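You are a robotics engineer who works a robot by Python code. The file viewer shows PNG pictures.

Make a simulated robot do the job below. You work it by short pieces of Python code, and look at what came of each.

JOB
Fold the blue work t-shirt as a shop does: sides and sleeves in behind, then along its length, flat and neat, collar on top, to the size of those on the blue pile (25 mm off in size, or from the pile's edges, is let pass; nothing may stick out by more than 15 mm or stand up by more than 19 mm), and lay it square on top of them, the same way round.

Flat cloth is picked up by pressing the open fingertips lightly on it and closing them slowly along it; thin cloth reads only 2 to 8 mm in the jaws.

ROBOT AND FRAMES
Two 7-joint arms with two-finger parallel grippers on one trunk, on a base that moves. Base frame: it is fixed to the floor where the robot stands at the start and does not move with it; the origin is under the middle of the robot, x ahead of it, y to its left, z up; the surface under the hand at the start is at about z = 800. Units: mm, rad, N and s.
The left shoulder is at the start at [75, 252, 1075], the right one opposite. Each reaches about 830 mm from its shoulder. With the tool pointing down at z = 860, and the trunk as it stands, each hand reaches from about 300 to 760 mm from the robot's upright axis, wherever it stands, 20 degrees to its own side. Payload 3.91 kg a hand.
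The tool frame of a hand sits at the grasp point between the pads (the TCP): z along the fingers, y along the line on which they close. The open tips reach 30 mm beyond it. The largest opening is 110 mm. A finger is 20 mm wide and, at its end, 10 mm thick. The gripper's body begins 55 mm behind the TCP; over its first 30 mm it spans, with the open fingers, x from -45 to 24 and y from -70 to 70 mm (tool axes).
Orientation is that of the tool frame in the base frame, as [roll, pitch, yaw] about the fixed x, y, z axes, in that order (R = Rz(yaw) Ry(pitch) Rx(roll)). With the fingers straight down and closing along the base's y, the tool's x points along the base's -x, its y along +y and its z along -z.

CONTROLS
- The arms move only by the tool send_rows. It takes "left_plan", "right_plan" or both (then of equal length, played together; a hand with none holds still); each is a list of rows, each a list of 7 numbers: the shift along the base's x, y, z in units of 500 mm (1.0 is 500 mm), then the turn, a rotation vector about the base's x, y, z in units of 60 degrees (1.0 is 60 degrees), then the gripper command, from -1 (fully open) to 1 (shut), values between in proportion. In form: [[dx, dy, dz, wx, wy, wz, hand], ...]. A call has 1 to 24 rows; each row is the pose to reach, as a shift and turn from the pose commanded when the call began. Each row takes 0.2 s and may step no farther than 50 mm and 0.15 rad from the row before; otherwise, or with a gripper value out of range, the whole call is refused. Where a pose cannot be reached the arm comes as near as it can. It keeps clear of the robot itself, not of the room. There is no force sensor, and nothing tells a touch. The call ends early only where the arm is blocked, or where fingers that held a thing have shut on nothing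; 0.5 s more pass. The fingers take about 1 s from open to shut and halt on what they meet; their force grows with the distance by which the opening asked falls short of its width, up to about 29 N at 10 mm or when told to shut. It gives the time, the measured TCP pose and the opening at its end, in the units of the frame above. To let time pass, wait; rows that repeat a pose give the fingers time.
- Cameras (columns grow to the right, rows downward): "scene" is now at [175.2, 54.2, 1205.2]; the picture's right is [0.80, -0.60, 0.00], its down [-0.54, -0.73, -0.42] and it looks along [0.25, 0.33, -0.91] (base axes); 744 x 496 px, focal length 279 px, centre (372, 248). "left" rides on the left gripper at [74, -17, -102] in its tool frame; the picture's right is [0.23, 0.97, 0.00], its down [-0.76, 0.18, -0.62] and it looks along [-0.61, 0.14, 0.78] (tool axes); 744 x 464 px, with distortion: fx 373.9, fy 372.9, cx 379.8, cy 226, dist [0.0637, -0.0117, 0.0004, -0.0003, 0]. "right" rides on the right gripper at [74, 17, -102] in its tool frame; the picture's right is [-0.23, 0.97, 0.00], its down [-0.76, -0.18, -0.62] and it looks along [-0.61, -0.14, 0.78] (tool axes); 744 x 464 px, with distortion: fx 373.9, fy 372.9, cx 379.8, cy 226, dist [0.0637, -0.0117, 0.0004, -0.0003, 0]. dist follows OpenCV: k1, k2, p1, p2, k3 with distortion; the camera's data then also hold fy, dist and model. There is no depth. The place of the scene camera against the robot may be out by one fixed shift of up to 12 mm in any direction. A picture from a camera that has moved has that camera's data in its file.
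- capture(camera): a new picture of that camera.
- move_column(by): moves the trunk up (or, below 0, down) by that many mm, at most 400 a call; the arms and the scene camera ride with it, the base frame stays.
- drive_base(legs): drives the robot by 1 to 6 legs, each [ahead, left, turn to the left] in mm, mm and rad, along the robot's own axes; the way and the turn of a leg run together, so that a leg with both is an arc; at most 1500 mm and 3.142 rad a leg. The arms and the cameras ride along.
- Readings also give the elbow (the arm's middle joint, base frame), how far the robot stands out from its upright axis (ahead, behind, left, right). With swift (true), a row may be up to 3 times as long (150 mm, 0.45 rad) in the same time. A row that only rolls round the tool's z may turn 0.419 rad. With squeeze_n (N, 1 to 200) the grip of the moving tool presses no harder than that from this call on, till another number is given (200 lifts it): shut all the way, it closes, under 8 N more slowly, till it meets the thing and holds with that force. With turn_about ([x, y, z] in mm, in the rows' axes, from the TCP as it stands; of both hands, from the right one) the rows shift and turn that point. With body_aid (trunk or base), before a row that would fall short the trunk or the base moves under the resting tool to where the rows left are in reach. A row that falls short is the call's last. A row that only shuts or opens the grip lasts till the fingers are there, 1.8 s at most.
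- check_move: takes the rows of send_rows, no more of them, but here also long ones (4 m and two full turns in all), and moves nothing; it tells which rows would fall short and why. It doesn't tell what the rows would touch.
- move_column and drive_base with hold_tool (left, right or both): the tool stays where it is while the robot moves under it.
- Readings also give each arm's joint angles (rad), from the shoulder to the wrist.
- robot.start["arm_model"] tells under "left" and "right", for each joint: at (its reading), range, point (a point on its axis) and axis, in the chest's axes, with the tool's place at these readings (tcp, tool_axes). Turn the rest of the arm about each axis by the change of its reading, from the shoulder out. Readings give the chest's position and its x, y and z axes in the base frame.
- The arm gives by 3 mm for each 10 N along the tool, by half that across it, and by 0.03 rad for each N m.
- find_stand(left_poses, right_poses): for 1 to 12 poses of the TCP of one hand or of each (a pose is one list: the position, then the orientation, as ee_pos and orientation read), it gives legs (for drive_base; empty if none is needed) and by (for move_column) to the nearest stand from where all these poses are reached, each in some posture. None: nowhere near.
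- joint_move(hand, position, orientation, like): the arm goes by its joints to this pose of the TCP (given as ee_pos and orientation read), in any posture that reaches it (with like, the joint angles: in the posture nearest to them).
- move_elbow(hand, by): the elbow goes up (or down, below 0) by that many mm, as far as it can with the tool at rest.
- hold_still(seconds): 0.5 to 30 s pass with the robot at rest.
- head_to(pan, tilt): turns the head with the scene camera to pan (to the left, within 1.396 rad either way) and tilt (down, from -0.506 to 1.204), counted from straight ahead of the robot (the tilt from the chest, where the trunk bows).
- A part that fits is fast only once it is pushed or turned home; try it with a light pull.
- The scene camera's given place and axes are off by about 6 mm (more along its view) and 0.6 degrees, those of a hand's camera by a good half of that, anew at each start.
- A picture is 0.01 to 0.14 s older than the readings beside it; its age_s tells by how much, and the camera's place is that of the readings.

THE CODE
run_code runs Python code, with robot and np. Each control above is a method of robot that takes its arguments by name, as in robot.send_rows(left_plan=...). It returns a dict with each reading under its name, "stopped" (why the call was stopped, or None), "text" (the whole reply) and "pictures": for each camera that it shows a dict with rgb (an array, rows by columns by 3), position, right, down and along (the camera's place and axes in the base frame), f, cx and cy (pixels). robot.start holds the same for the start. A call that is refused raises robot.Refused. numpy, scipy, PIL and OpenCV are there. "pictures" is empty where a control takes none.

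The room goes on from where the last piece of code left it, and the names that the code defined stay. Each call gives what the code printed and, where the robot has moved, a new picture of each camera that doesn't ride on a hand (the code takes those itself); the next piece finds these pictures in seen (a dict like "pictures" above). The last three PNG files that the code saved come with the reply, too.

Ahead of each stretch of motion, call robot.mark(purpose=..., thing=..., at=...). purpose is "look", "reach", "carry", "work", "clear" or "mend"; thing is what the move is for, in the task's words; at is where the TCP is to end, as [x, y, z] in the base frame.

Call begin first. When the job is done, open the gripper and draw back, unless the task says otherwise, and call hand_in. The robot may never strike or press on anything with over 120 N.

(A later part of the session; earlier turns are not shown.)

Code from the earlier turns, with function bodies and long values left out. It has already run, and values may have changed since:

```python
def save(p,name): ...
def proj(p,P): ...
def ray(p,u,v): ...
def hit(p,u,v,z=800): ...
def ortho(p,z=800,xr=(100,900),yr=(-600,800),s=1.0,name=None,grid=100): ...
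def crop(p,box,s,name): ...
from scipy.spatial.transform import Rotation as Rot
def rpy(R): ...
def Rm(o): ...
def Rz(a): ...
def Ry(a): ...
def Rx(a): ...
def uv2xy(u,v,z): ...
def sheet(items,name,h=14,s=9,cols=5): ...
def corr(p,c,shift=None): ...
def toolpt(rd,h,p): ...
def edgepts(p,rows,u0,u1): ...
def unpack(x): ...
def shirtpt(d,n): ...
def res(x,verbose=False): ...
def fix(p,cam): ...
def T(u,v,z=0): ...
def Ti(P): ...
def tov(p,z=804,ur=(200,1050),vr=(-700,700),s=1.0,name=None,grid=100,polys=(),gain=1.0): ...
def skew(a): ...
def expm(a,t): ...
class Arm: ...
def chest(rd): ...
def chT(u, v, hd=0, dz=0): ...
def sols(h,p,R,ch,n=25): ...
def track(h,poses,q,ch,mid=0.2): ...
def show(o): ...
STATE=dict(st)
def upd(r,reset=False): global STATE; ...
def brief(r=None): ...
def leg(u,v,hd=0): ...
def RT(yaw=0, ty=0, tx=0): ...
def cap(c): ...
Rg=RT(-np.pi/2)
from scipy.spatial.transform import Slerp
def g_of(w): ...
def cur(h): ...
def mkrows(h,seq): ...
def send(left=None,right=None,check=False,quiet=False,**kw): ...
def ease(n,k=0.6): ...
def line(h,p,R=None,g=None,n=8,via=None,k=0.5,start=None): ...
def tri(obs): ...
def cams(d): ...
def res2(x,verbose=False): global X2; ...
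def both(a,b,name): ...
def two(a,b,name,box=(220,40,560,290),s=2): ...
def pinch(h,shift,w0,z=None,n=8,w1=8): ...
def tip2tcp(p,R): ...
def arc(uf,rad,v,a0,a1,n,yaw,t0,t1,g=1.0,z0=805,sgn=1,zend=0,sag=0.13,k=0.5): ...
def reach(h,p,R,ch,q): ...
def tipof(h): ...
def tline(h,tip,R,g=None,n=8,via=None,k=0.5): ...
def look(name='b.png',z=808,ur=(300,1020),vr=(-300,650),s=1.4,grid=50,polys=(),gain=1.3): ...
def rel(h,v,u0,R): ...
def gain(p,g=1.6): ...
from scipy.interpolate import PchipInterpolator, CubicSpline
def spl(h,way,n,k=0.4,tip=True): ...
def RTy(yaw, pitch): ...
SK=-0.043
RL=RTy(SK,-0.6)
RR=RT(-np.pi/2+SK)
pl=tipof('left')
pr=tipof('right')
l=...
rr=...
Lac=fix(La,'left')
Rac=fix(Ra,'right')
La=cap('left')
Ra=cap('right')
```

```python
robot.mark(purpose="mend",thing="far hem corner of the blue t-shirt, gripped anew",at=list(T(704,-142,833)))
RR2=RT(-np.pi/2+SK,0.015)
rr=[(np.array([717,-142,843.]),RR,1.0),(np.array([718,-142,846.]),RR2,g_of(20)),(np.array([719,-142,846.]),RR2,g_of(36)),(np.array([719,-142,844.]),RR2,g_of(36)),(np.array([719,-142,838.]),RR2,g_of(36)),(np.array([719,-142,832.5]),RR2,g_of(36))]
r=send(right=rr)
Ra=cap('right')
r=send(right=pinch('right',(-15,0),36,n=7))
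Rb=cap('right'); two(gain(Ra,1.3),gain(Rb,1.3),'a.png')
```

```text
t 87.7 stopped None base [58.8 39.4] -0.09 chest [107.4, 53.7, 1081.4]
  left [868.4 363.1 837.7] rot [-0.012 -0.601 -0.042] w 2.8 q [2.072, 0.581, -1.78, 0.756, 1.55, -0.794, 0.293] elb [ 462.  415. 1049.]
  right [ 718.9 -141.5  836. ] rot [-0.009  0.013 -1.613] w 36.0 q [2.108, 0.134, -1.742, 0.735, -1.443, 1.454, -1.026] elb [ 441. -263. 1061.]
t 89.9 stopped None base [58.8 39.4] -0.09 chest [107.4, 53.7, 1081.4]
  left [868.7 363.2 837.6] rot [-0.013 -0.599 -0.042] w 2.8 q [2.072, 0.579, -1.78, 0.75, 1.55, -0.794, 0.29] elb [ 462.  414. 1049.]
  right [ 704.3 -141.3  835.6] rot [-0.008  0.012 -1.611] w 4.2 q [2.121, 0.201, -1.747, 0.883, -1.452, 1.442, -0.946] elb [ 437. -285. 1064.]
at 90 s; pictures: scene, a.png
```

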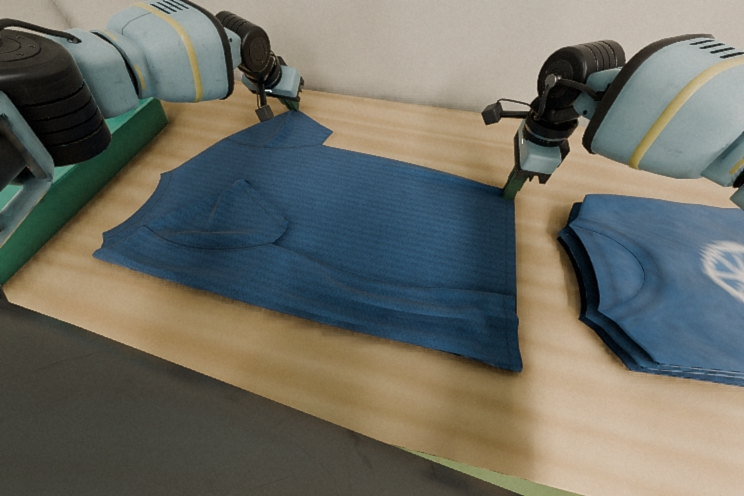

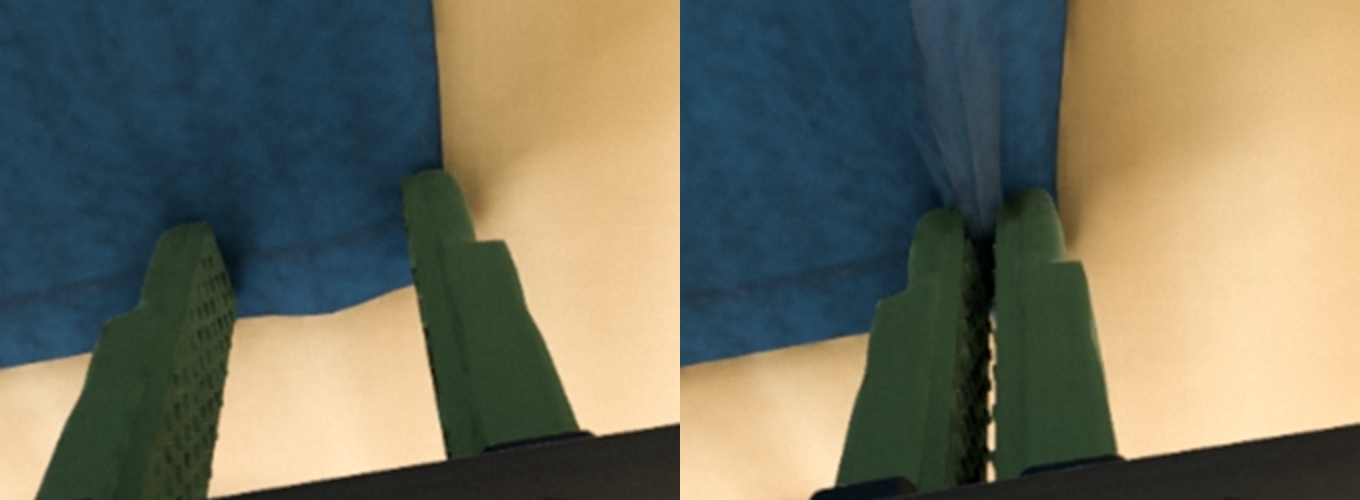

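```python
robot.mark(purpose="work",thing="fold the far side and sleeve of the blue t-shirt in",at=list(T(480,378,850)))
def timed(h,way,n,k=0.3):
    """way: (fraction of time, tip, R)"""
    p0,R0_,g0=cur(h); t=[0]+[w[0] for w in way]; fp=PchipInterpolator(t,np.array([tipof(h)]+[w[1] for w in way],float)); sl=Slerp(t,Rot.from_matrix(np.array([R0_]+[w[2] for w in way])))
    return [(tip2tcp(fp(s),sl(s).as_matrix()),sl(s).as_matrix(),g0) for s in np.clip(ease(n,k),0,1)]
def RTx(yaw,ty): return Rz(SK)@RT(yaw,ty)
l=timed('left',[(0.1,(868,363,845),RL),(0.3,(790,366,885),RL),(0.55,(665,371,905),RL),(0.8,(545,376,880),RTy(SK,-0.45)),(1,(488,378,828),RTy(SK,-0.3))],20)
rr=timed('right',[(0.1,(702,-142,812),RTx(-np.pi/2,0)),(0.3,(695,-142,828),RTx(-np.pi/2,-0.15)),(0.55,(672,-141,846),RTx(-np.pi/2,-0.35)),(0.8,(632,-139,848),RTx(-np.pi/2,-0.6)),(1,(603,-138,824),RTx(-np.pi/2,-0.78))],20)
send(left=l,right=rr,check=True)
r=send(left=l,right=rr)
La=cap('left');Ra=cap('right'); both(gain(La,1.3),gain(Ra,1.3),'a.png')
Sx=look(z=810,ur=(300,800),vr=(-250,600),s=1.7,polys=[[(374,-150),(400,540)],[(646,-150),(672,540)]])
```

```text
every row is in reach
t 94.4 stopped None base [58.8 39.4] -0.09 chest [107.9, 53.8, 1081.2]
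  left [479.  378.9 858.4] rot [-0.007 -0.297 -0.038] w 2.8 q [2.423, 1.555, -1.99, 2.407, 1.243, -1.306, 0.949] elb [ 220.  612. 1069.]
  right [ 582.4 -136.5  846.1] rot [ 0.595 -0.626 -1.527] w 4.2 q [2.224, 0.613, -1.979, 2.135, -2.512, 1.272, 0.183] elb [ 382. -412. 1088.]
at 95 s; pictures: scene, a.png, b.png
```

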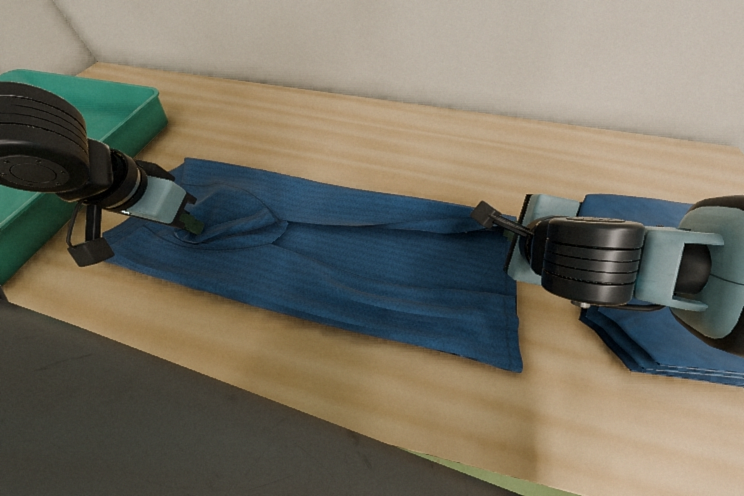

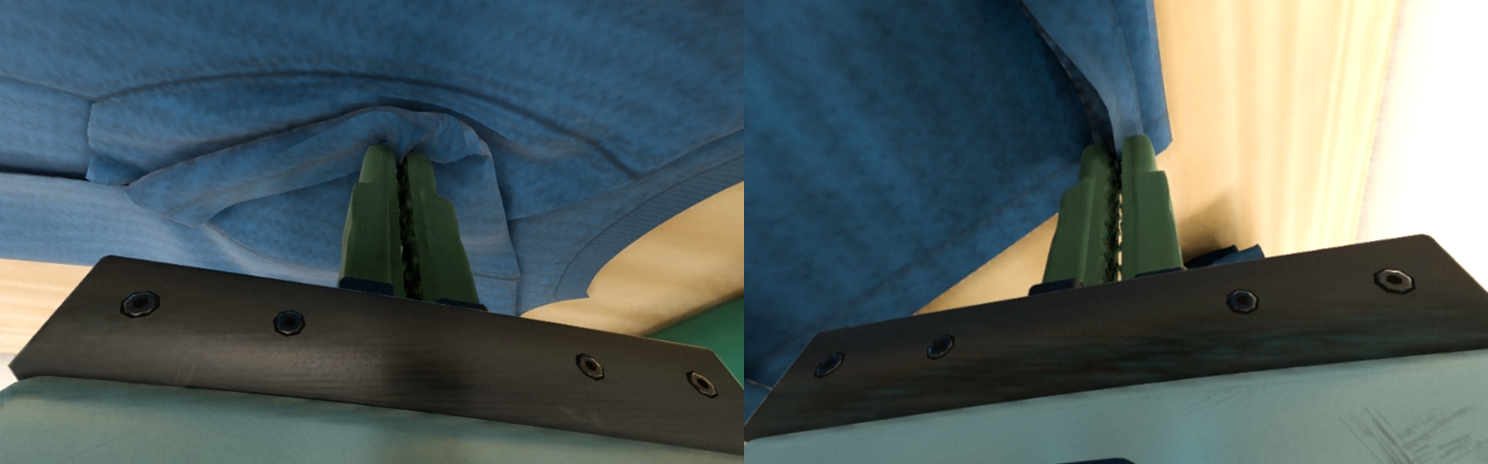

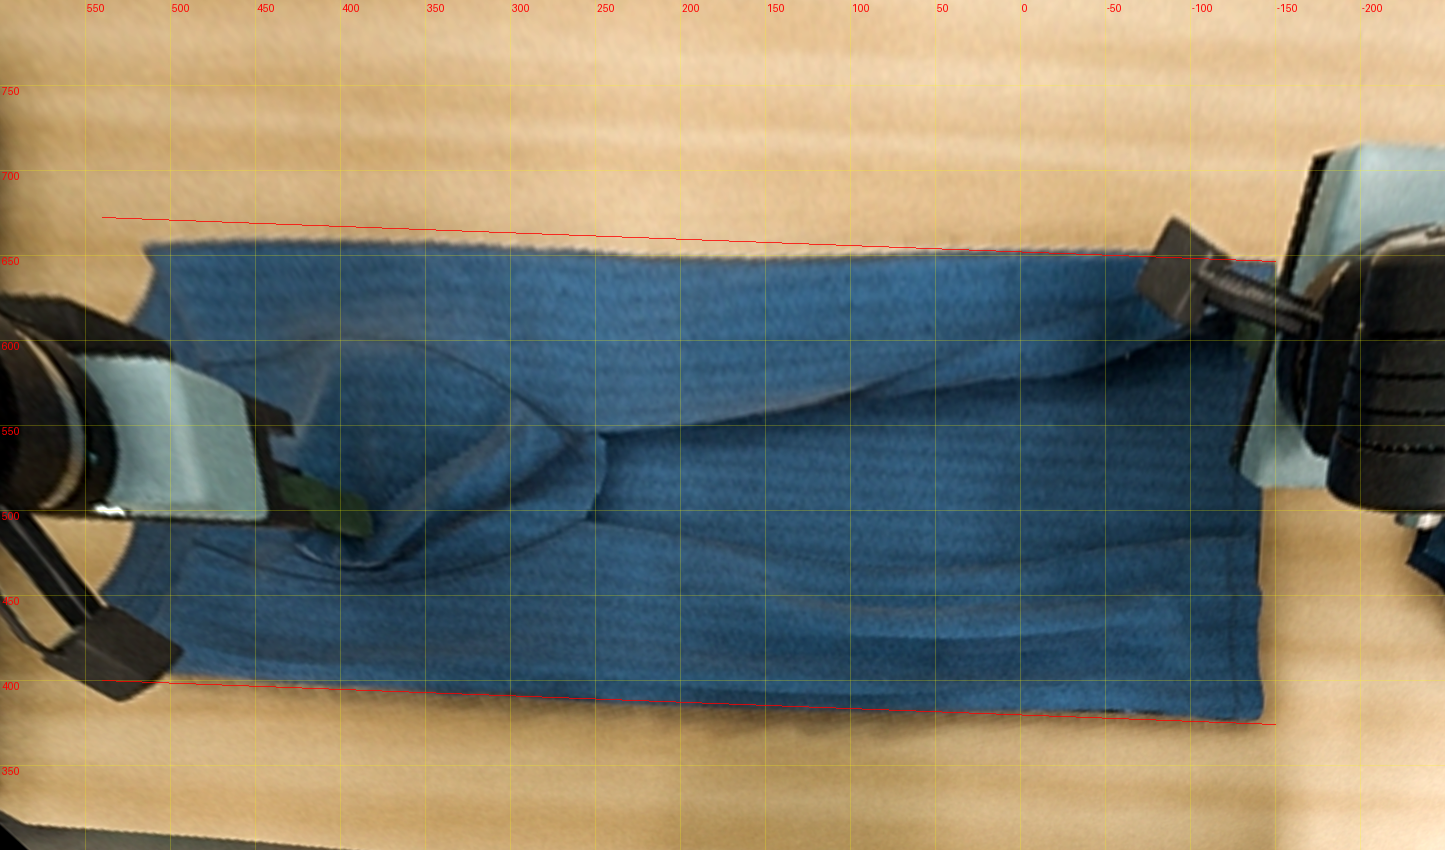

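```python
robot.mark(purpose="mend",thing="far fold of the blue t-shirt, set out to the pile's width",at=list(T(525,378,855)))
l=timed('left',[(0.4,(570,376,900),RTx(-0.7,-0.2)),(0.8,(662,372,988),RTx(-1.45,-0.1)),(1,(692,370,992),RTx(-1.75,-0.1))],15)
rr=timed('right',[(0.4,(622,-139,838),RTx(-np.pi/2,-0.65)),(0.8,(650,-141,850),RTx(-np.pi/2,-0.45)),(1,(662,-142,848),RTx(-np.pi/2,-0.35))],15)
t=send(left=l,right=rr,check=True)
if 'every' in t:
    r=send(left=l,right=rr)
    La=cap('left');Ra=cap('right'); both(gain(La,1.3),gain(Ra,1.3),'a.png')
    Sx=look(z=810,ur=(300,800),vr=(-250,600),s=1.7,polys=[[(374,-150),(400,540)],[(652,-150),(678,540)]])
    crop(gain(Sx,1.4),(100,40,360,280),4,'c.png')
```

```text
every row is in reach
t 99.0 stopped None base [58.8 39.4] -0.09 chest [107.7, 53.6, 1082.1]
  left [ 689.3  369.8 1023.6] rot [ 0.093 -0.074 -1.79 ] w 2.4 q [2.548, 0.873, -1.82, 1.335, 1.761, -1.621, -1.262] elb [ 394.  499. 1162.]
  right [ 652.3 -140.5  876.5] rot [ 0.271 -0.286 -1.596] w 3.8 q [2.29, 0.49, -1.852, 1.625, -1.761, 1.203, -0.426] elb [ 401. -377. 1114.]
at 100 s; pictures: scene, a.png, b.png, c.png
```

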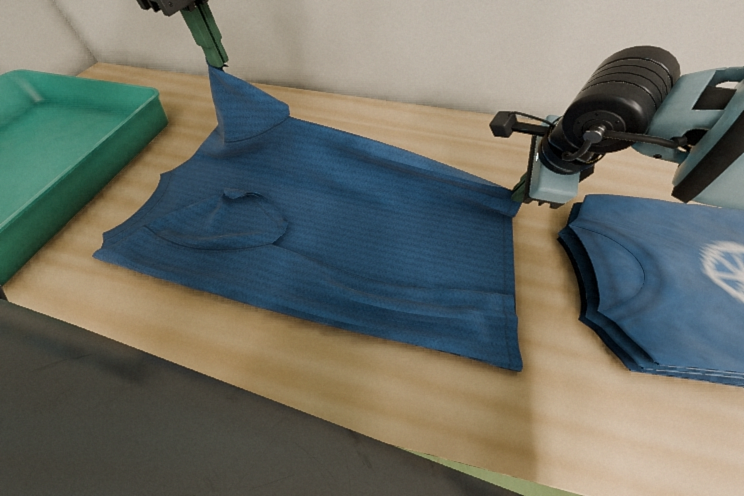

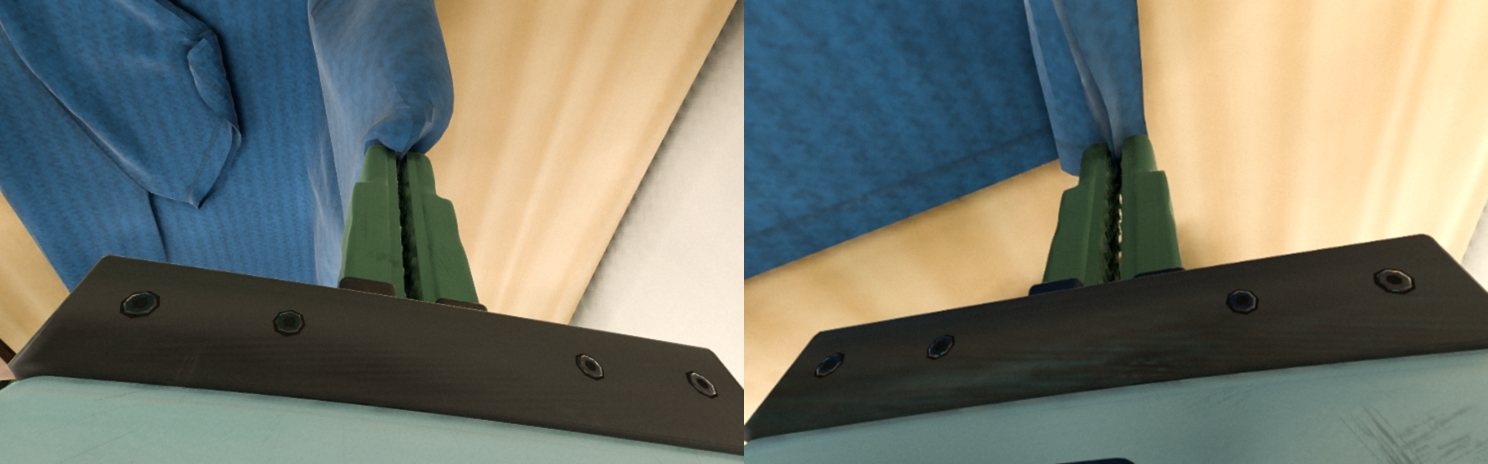

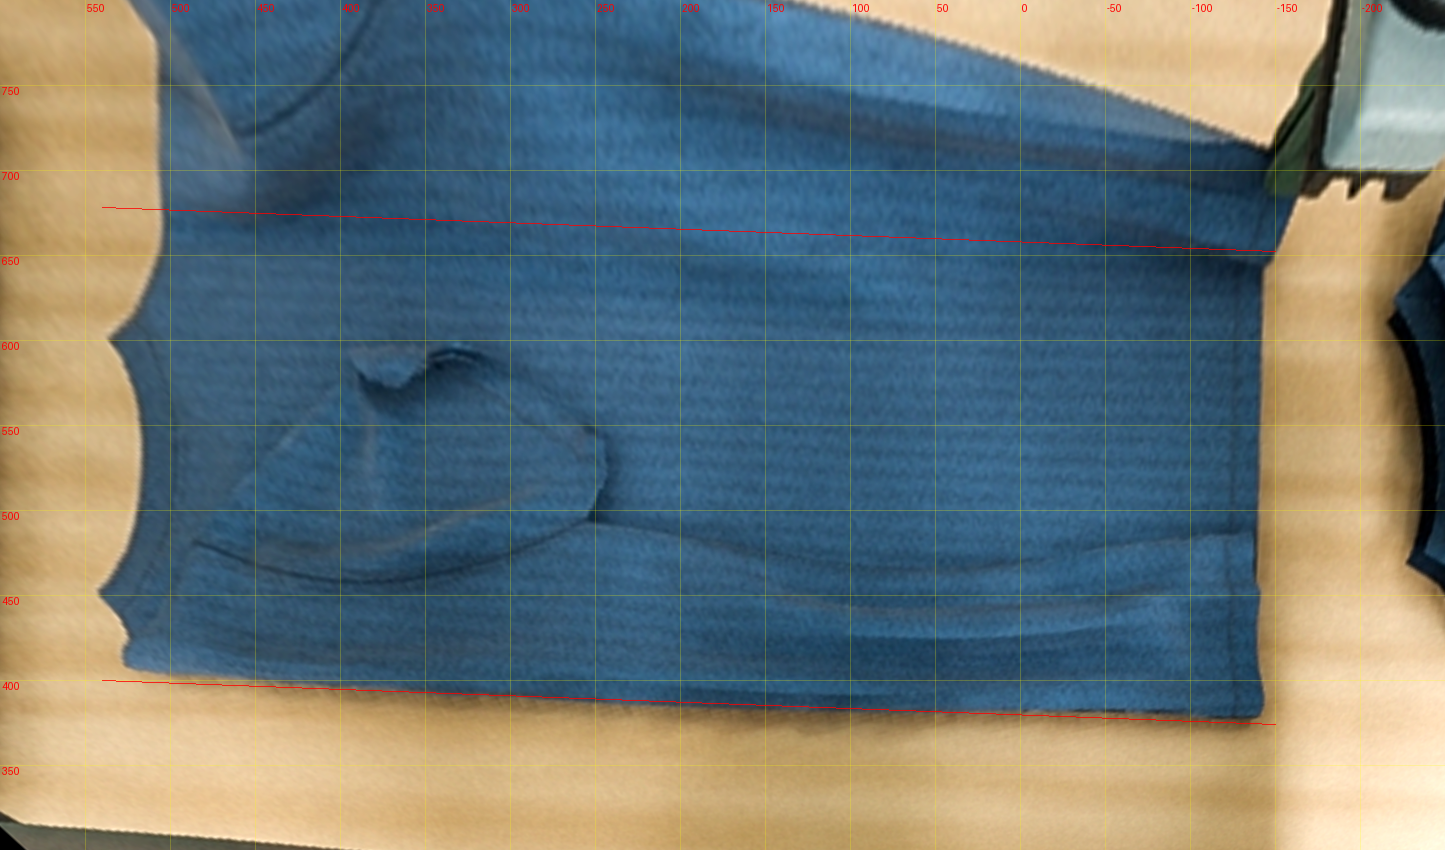

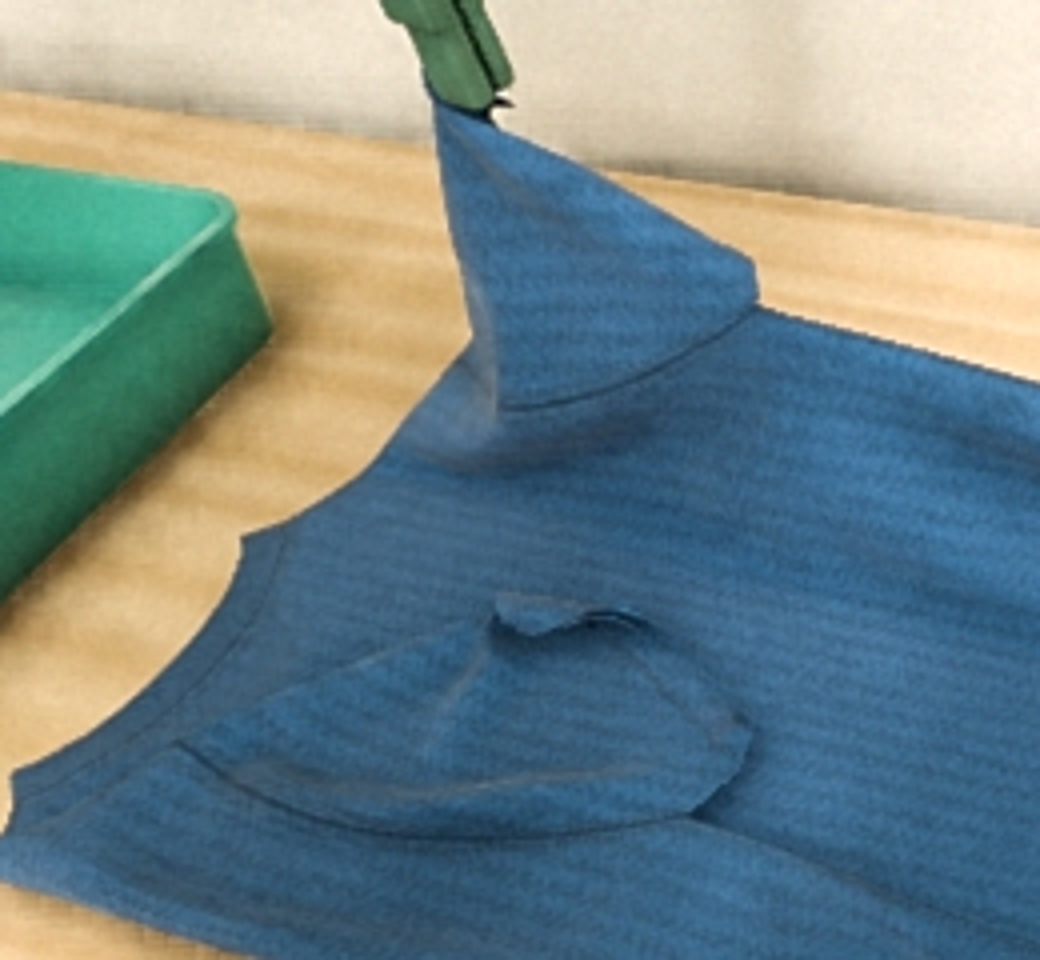

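```python
l=timed('left',[(0.5,(612,374,915),RTx(-0.85,-0.3)),(1,(528,378,829),RTx(0,-0.45))],15)
rr=timed('right',[(0.5,(640,-140,842),RTx(-np.pi/2,-0.6)),(1,(613,-138,825),RTx(-np.pi/2,-0.78))],15)
t=send(left=l,right=rr,check=True)
if 'every' in t:
    r=send(left=l,right=rr)
    La=cap('left');Ra=cap('right'); both(gain(La,1.3),gain(Ra,1.3),'a.png')
    Sx=look(z=810,ur=(300,800),vr=(-250,600),s=1.7,polys=[[(376,-150),(402,540)],[(654,-150),(680,540)]])
```

```text
every row is in reach
t 103.2 stopped None base [58.8 39.4] -0.09 chest [107.8, 53.9, 1081.4]
  left [514.7 378.4 857.6] rot [-0.007 -0.452 -0.044] w 2.4 q [2.32, 1.529, -1.93, 2.374, 1.077, -1.185, 0.993] elb [ 228.  610. 1069.]
  right [ 592.4 -136.8  847.2] rot [ 0.599 -0.628 -1.522] w 3.8 q [2.236, 0.602, -1.988, 2.101, -2.503, 1.241, 0.171] elb [ 383. -409. 1091.]
at 104 s; pictures: scene, a.png, b.png
```

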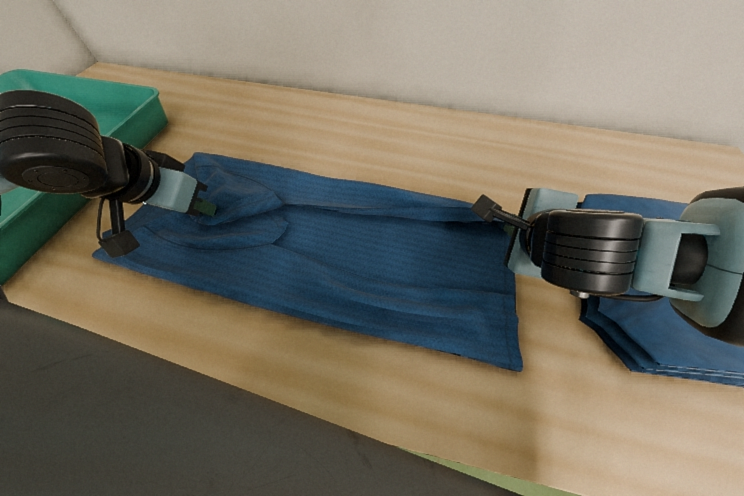

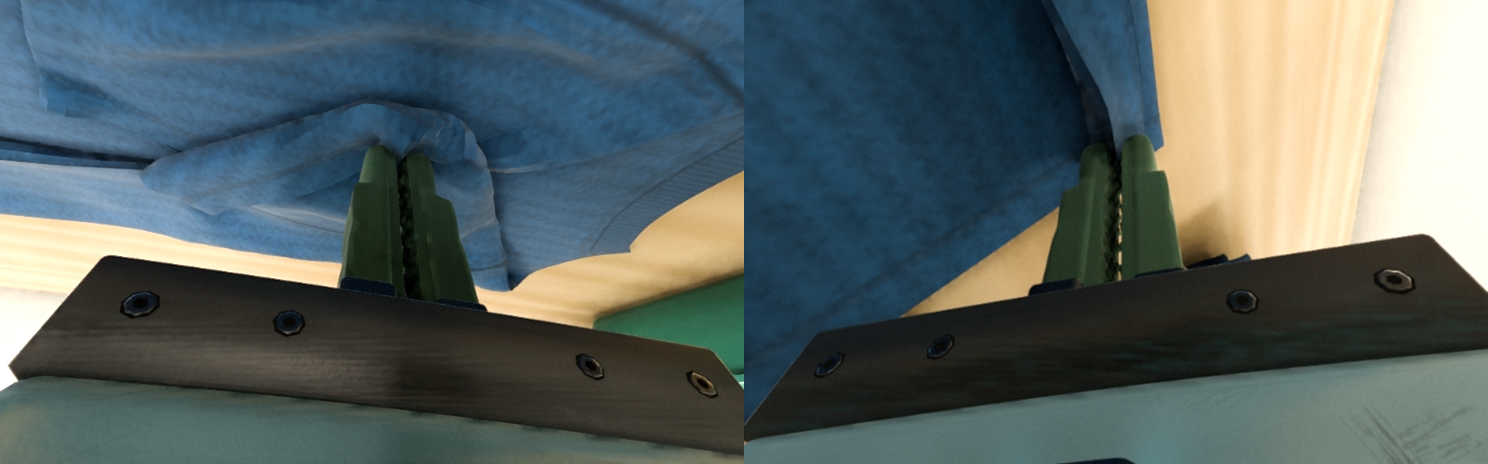

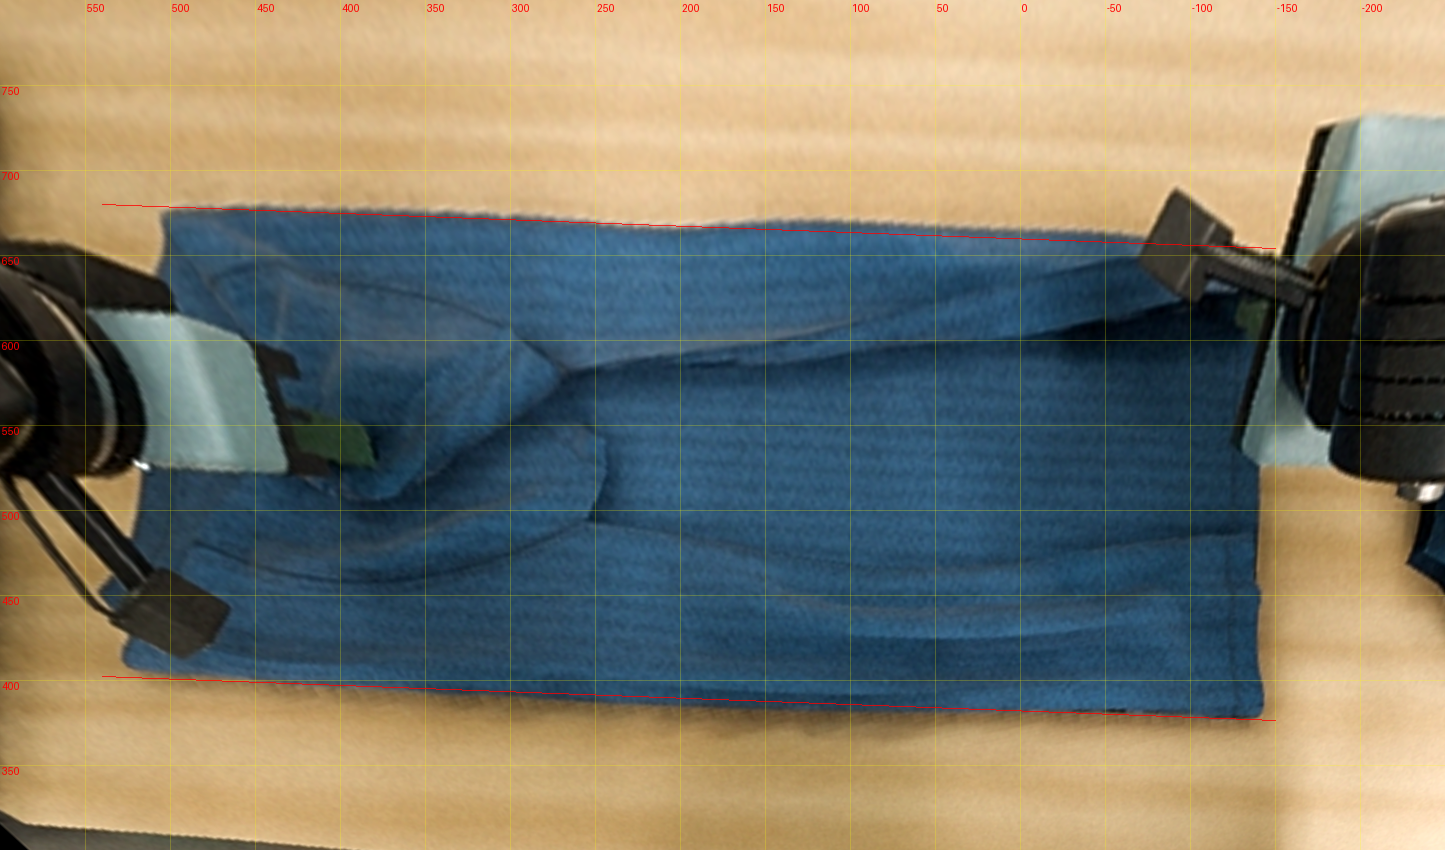

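```python
robot.mark(purpose="clear",thing="far flap of the blue t-shirt",at=list(T(540,340,900)))
pl,Rl_,_=cur('left'); pr,Rr_,_=cur('right'); up=Rr_[:,1]*np.sign(Rr_[2,1])
l=[(pl+[-6,0,0],Rl_,g_of(16)),(pl+[-10,0,2],Rl_,g_of(36)),(pl+[-12,0,4],Rl_,g_of(56)),(pl+[-12,0,5],Rl_,g_of(56))]
rr=[(pr+up*4,Rr_,g_of(16)),(pr+up*10,Rr_,g_of(32)),(pr+up*18,Rr_,g_of(48)),(pr+up*18,Rr_,g_of(48))]
l+=line('left',(535,345,905),RTy(0.35,-0.1),g_of(40),n=7,via=(485,378,900),start=l[-1])
rr+=line('right',(560,-136,895),RTx(-np.pi/2,-0.3),g_of(48),n=7,via=(570,-136,872),start=rr[-1])
t=send(left=l,right=rr,check=True)
if 'every' in t:
    r=send(left=l,right=rr)
    La=cap('left');Ra=cap('right'); Lac=fix(La,'left');Rac=fix(Ra,'right'); both(gain(La,1.3),gain(Ra,1.3),'a.png')
    Sx=look(z=810,ur=(300,800),vr=(-250,600),s=1.7,polys=[[(376,-150),(402,540)],[(654,-150),(680,540)]])
```

```text
every row is in reach
t 107.4 stopped None base [58.8 39.4] -0.09 chest [107.9, 53.8, 1080.7]
  left [534.6 345.6 907.5] rot [ 0.018 -0.096  0.354] w 39.9 q [2.498, 1.22, -1.916, 2.115, 1.587, -1.485, 1.321] elb [ 317.  573. 1112.]
  right [ 560.1 -135.2  896.1] rot [ 0.232 -0.242 -1.599] w 47.9 q [2.391, 0.6, -1.866, 1.974, -1.723, 1.279, -0.218] elb [ 376. -407. 1138.]
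at 107 s; pictures: scene, a.png, b.png
```

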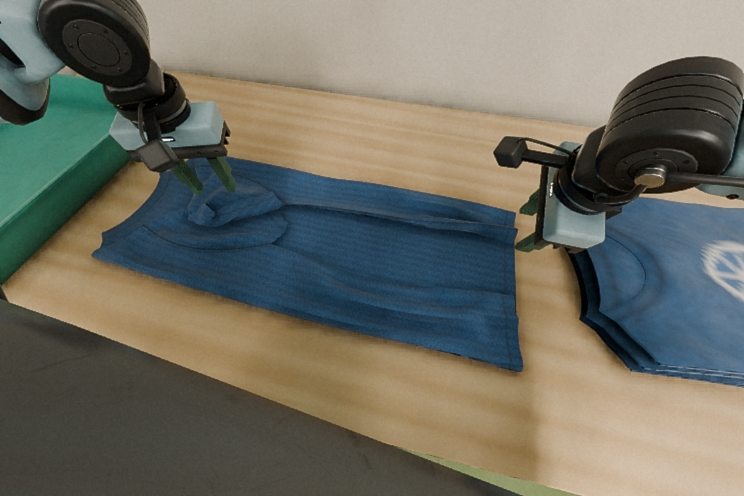

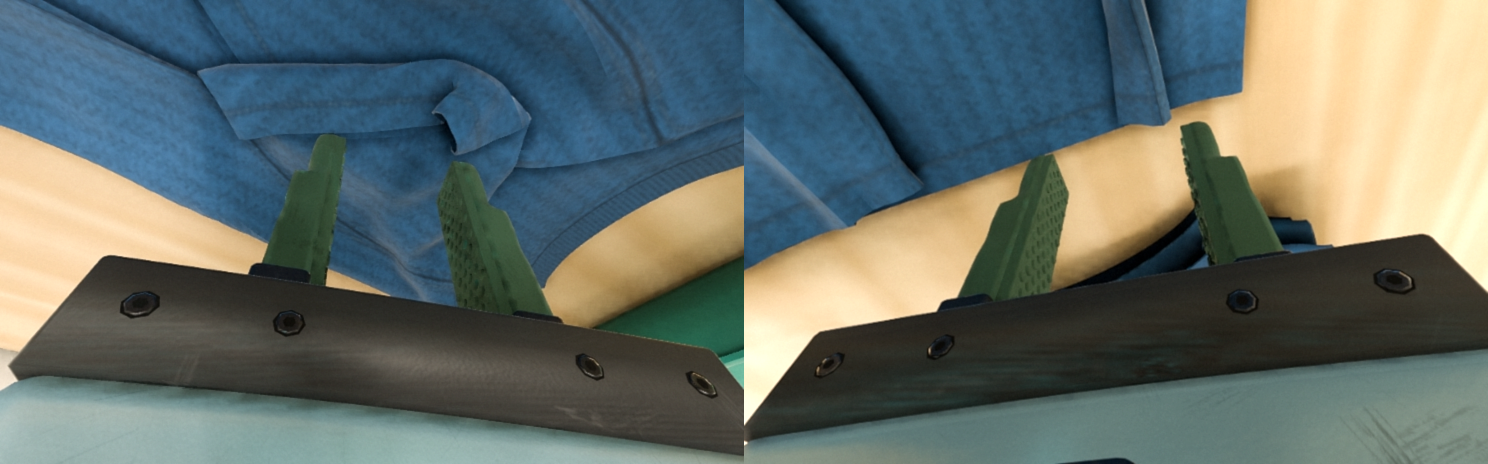

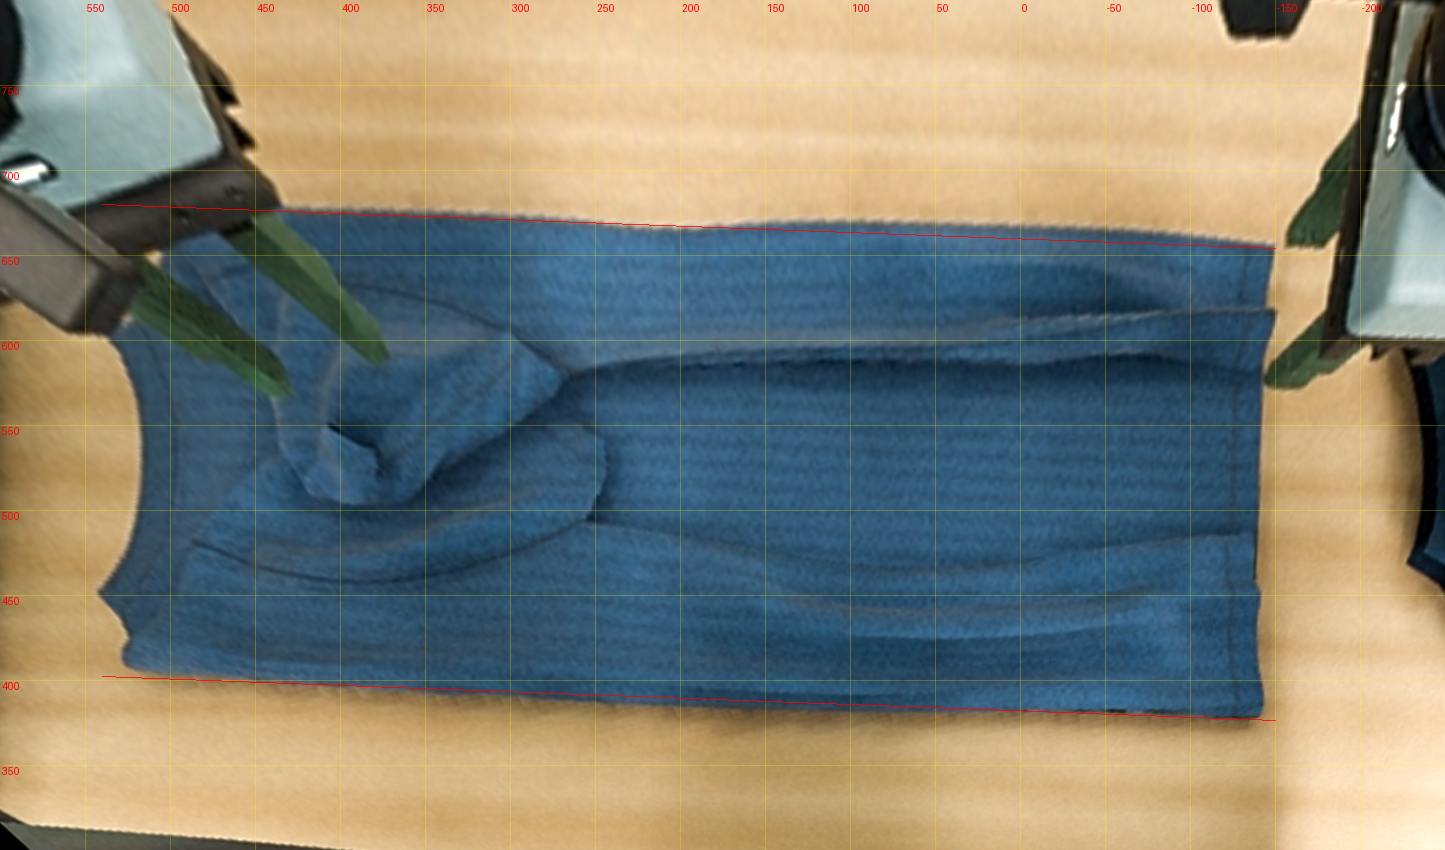

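```python
crop(gain(Ra,1.7),(320,0,520,160),6,'a.png'); crop(gain(Sx,1.7),(380,180,540,260),8,'b.png'); crop(gain(La,1.5),(180,20,560,240),3,'c.png')
```

```text
at 107 s; pictures: a.png, b.png, c.png
```

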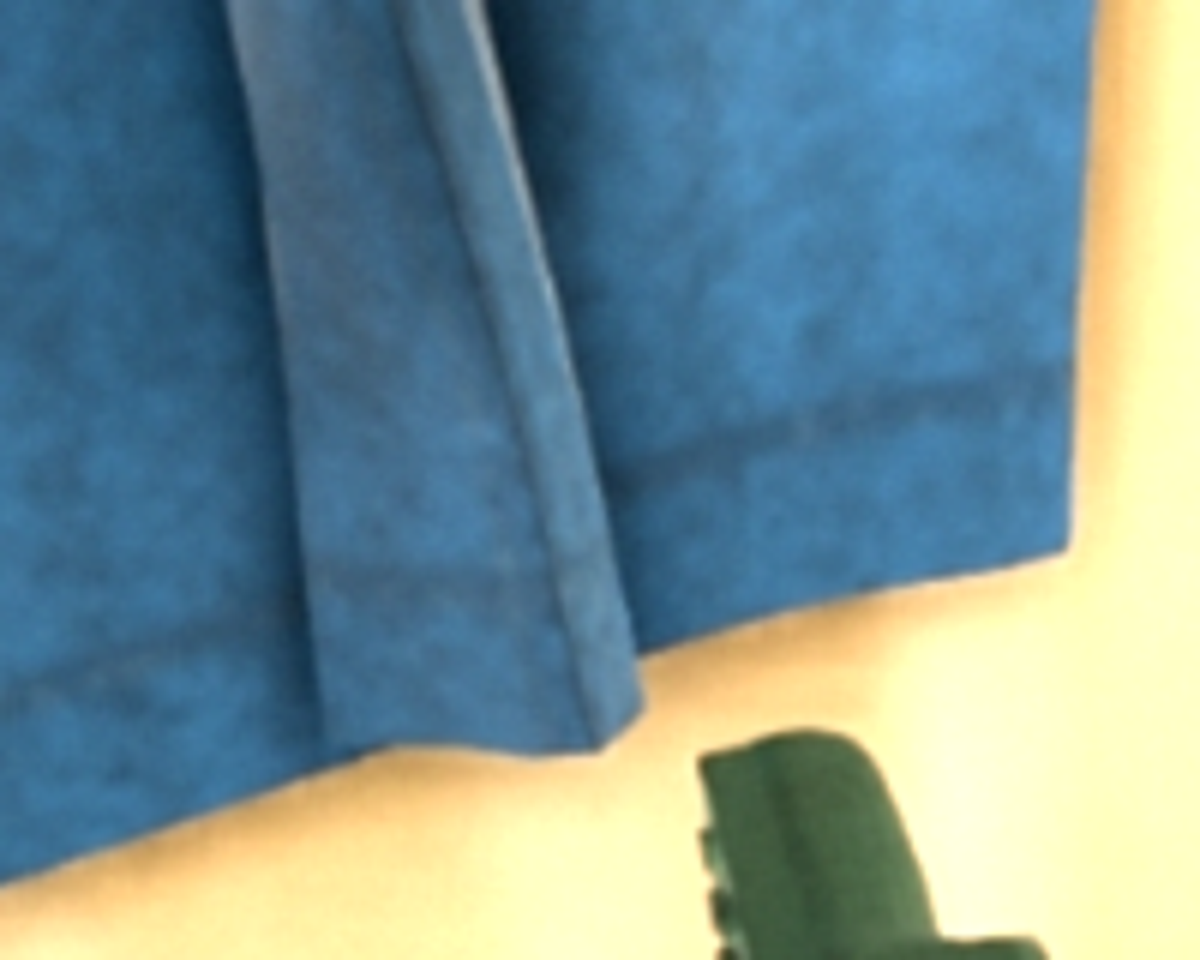

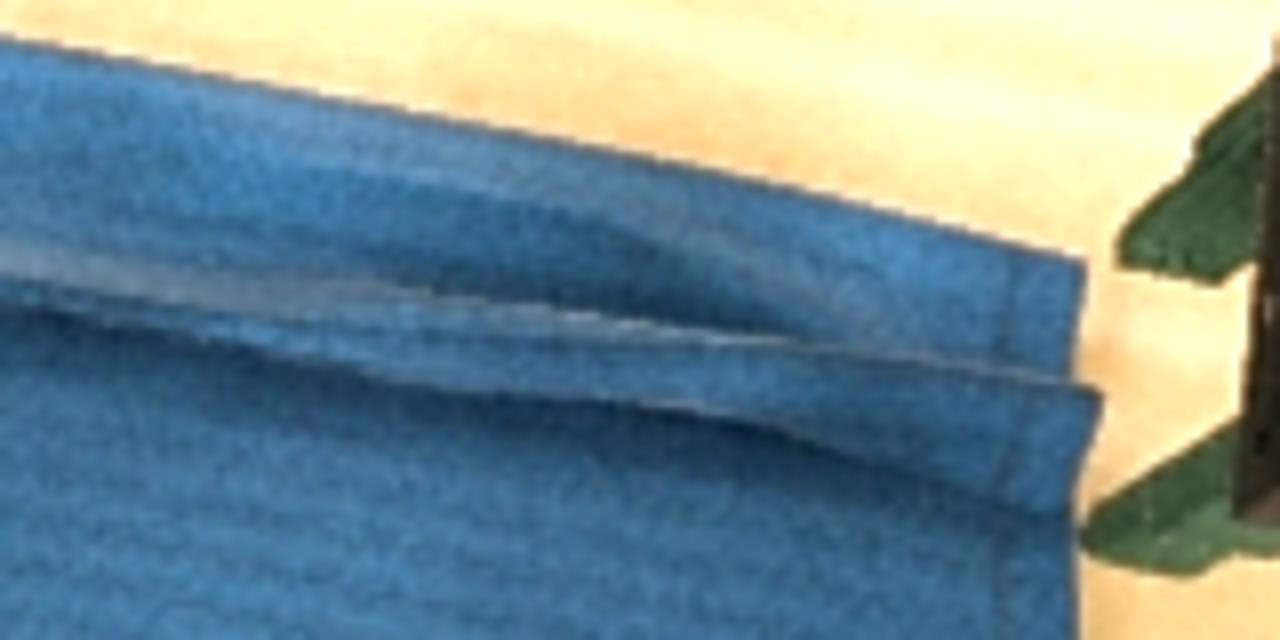

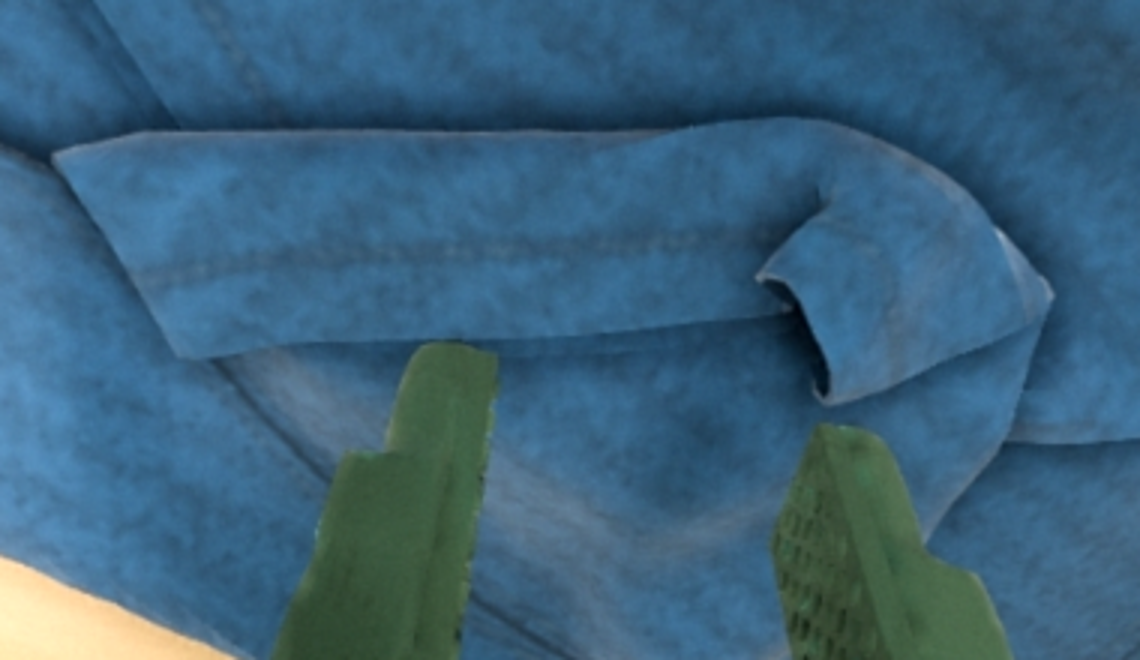

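```python
print('crest',tri([(Rac,426.7,116.3),(Sx,517,228.7)]))
print('uturn',tri([(Rac,374.5,126.3),(Sx,513.3,244.5)]))
print('fold corner',tri([(Rac,497.8,91),(Sx,515,212.3)]))
print('tip',tri([(Lac,454.8,153.5),(Sx,*proj(Sx,T(550,408,810)))]))
print('cuff kink',tri([(Lac,432,112),(Sx,*proj(Sx,T(535,379,810)))]))
print('corner',tri([(Lac,239,138),(Sx,*proj(Sx,T(605,302,810)))]))
print('underarm',tri([(Lac,197,72),(Sx,*proj(Sx,T(580,268,810)))]))
tov(Lac,z=830,ur=(470,640),vr=(240,450),s=5,grid=10,name='a.png',gain=1.6)
```

```text
crest (array([ 608.5, -145.5,  820.1]), [array([-0.2, -0.7]), array([ 0.3, -0. ])])
uturn (array([ 582.9, -143.9,  808.5]), [array([-0.8, -2.4]), array([ 0.9, -0. ])])
fold corner (array([ 651.7, -148.8,  814.2]), [array([-1. , -3.3]), array([ 1.1, -0.1])])
tip (array([533.5, 383.4, 835.4]), [array([ 2.8, -1.2]), array([ 0.8, -0.5])])
cuff kink (array([524.6, 362.6, 828.1]), [array([ 3.4, -1.6]), array([ 0.9, -0.6])])
corner (array([589.3, 288.4, 830.9]), [array([ 1.5, -2.5]), array([ 0.2, -0.8])])
underarm (array([572.3, 261. , 822.4]), [array([ 2. , -2.9]), array([ 0.3, -0.9])])
at 107 s; pictures: a.png
```

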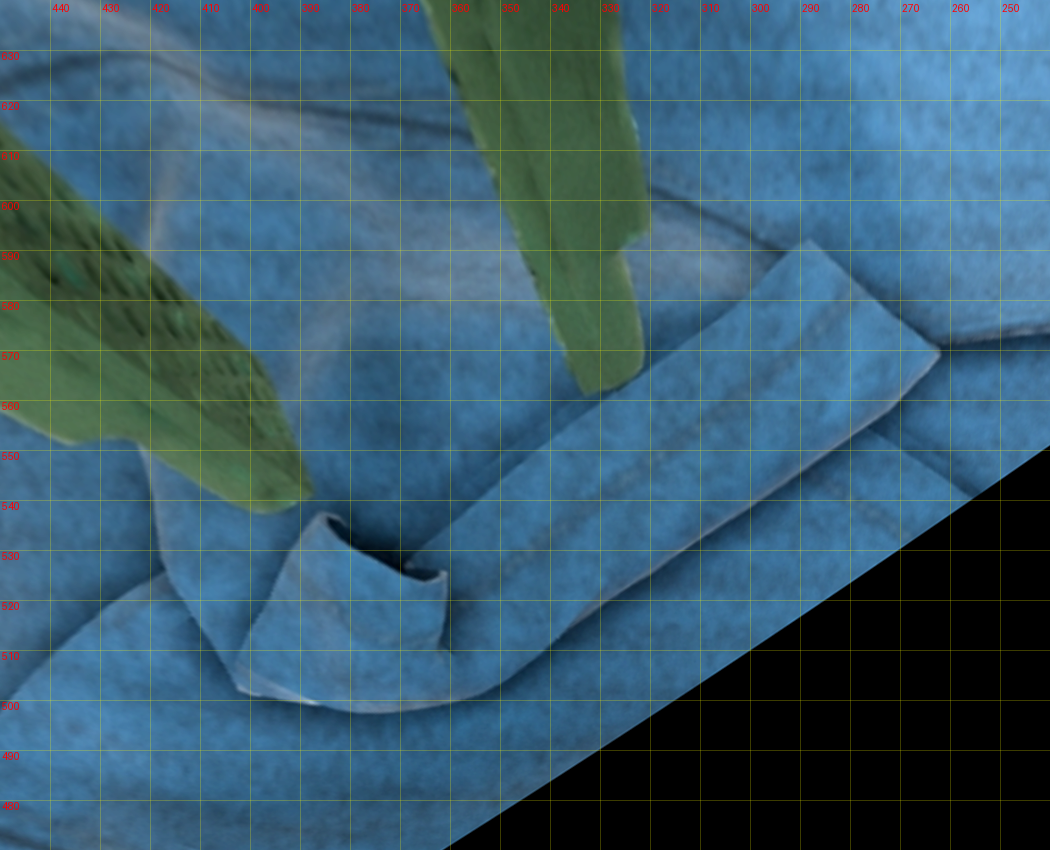

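```python
robot.mark(purpose="mend",thing="turned-back end of the far sleeve",at=list(T(463,380,858)))
Rt=RTy(0.0,0.25)
r=send(left=tline('left',(525,382,826),Rt,g_of(40),n=7,via=(527,382,875)))
La=cap('left')
r=send(left=pinch('left',(0,0),40,n=5))
Lb=cap('left'); two(gain(La,1.5),gain(Lb,1.5),'a.png',box=(220,20,580,290))
```

```text
t 109.2 stopped None base [58.8 39.4] -0.09 chest [108.0, 53.8, 1080.7]
  left [532.6 382.6 857.3] rot [-0.004  0.249  0.002] w 39.9 q [2.353, 1.169, -1.943, 1.838, 1.784, -1.576, 0.724] elb [ 336.  564. 1095.]
  right [ 560.2 -135.2  895.8] rot [ 0.233 -0.243 -1.599] w 47.9 q [2.391, 0.6, -1.866, 1.976, -1.723, 1.279, -0.218] elb [ 376. -407. 1138.]
t 121.1 stopped None base [58.8 39.4] -0.09 chest [108.0, 53.8, 1080.7]
  left [532.6 382.6 857.3] rot [-0.004  0.249  0.002] w 3.1 q [2.353, 1.169, -1.943, 1.838, 1.784, -1.576, 0.724] elb [ 336.  564. 1095.]
  right [ 560.2 -135.2  895.8] rot [ 0.232 -0.241 -1.599] w 47.9 q [2.391, 0.6, -1.866, 1.976, -1.723, 1.279, -0.218] elb [ 376. -407. 1138.]
at 121 s; pictures: scene, a.png
```

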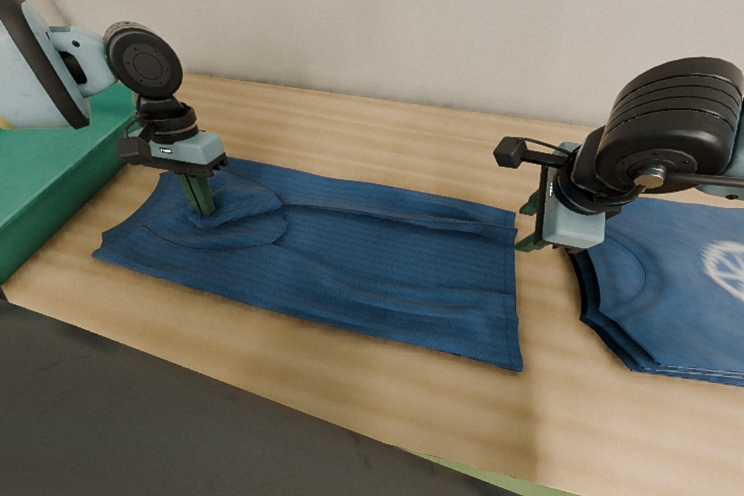

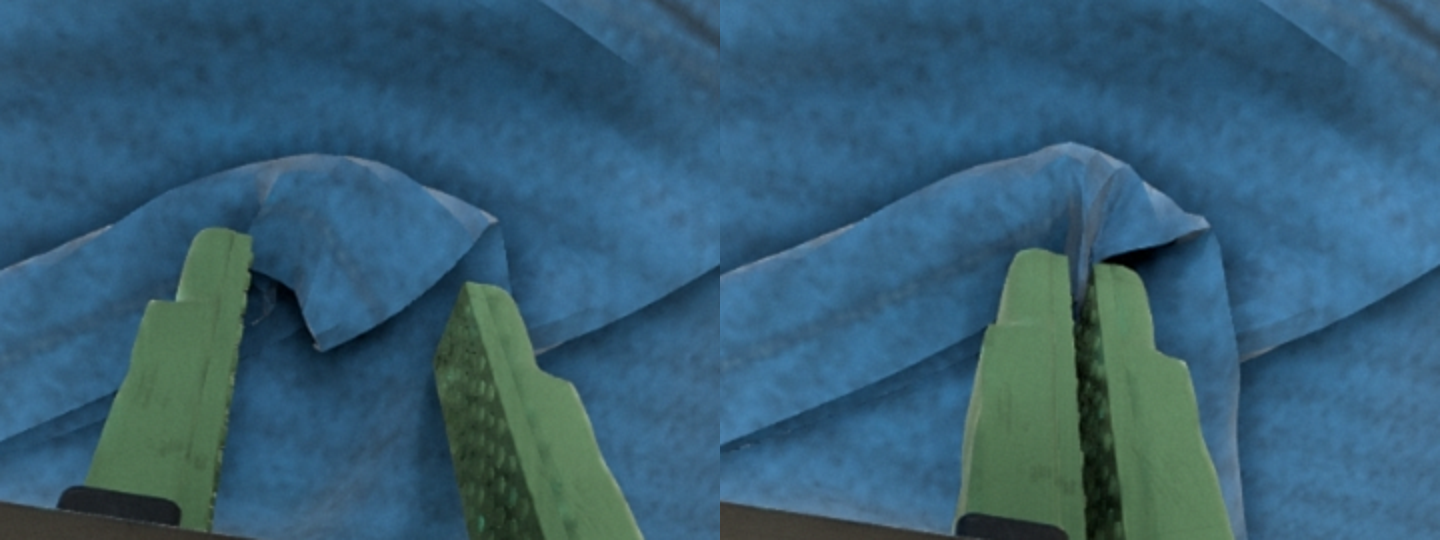

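```python
l=tline('left',(478,378,832),RTy(0,-0.28),n=9,via=(505,380,925))
t=send(left=l,check=True)
if 'every' in t:
    r=send(left=l)
    La=cap('left'); save(gain(La,1.4),'a.png')
    Sx=look(z=810,ur=(300,800),vr=(-250,600),s=1.7,polys=[[(376,-150),(402,540)],[(654,-150),(680,540)]])
```

```text
every row is in reach
t 123.3 stopped None base [58.8 39.4] -0.09 chest [107.7, 53.7, 1081.8]
  left [470.2 378.5 862.9] rot [-0.001 -0.279  0.   ] w 3.1 q [2.386, 1.564, -1.936, 2.429, 1.262, -1.342, 0.993] elb [ 217.  612. 1069.]
  right [ 560.2 -135.2  895.8] rot [ 0.233 -0.243 -1.599] w 47.9 q [2.388, 0.6, -1.868, 1.974, -1.726, 1.278, -0.216] elb [ 376. -407. 1139.]
at 123 s; pictures: scene, a.png, b.png
```

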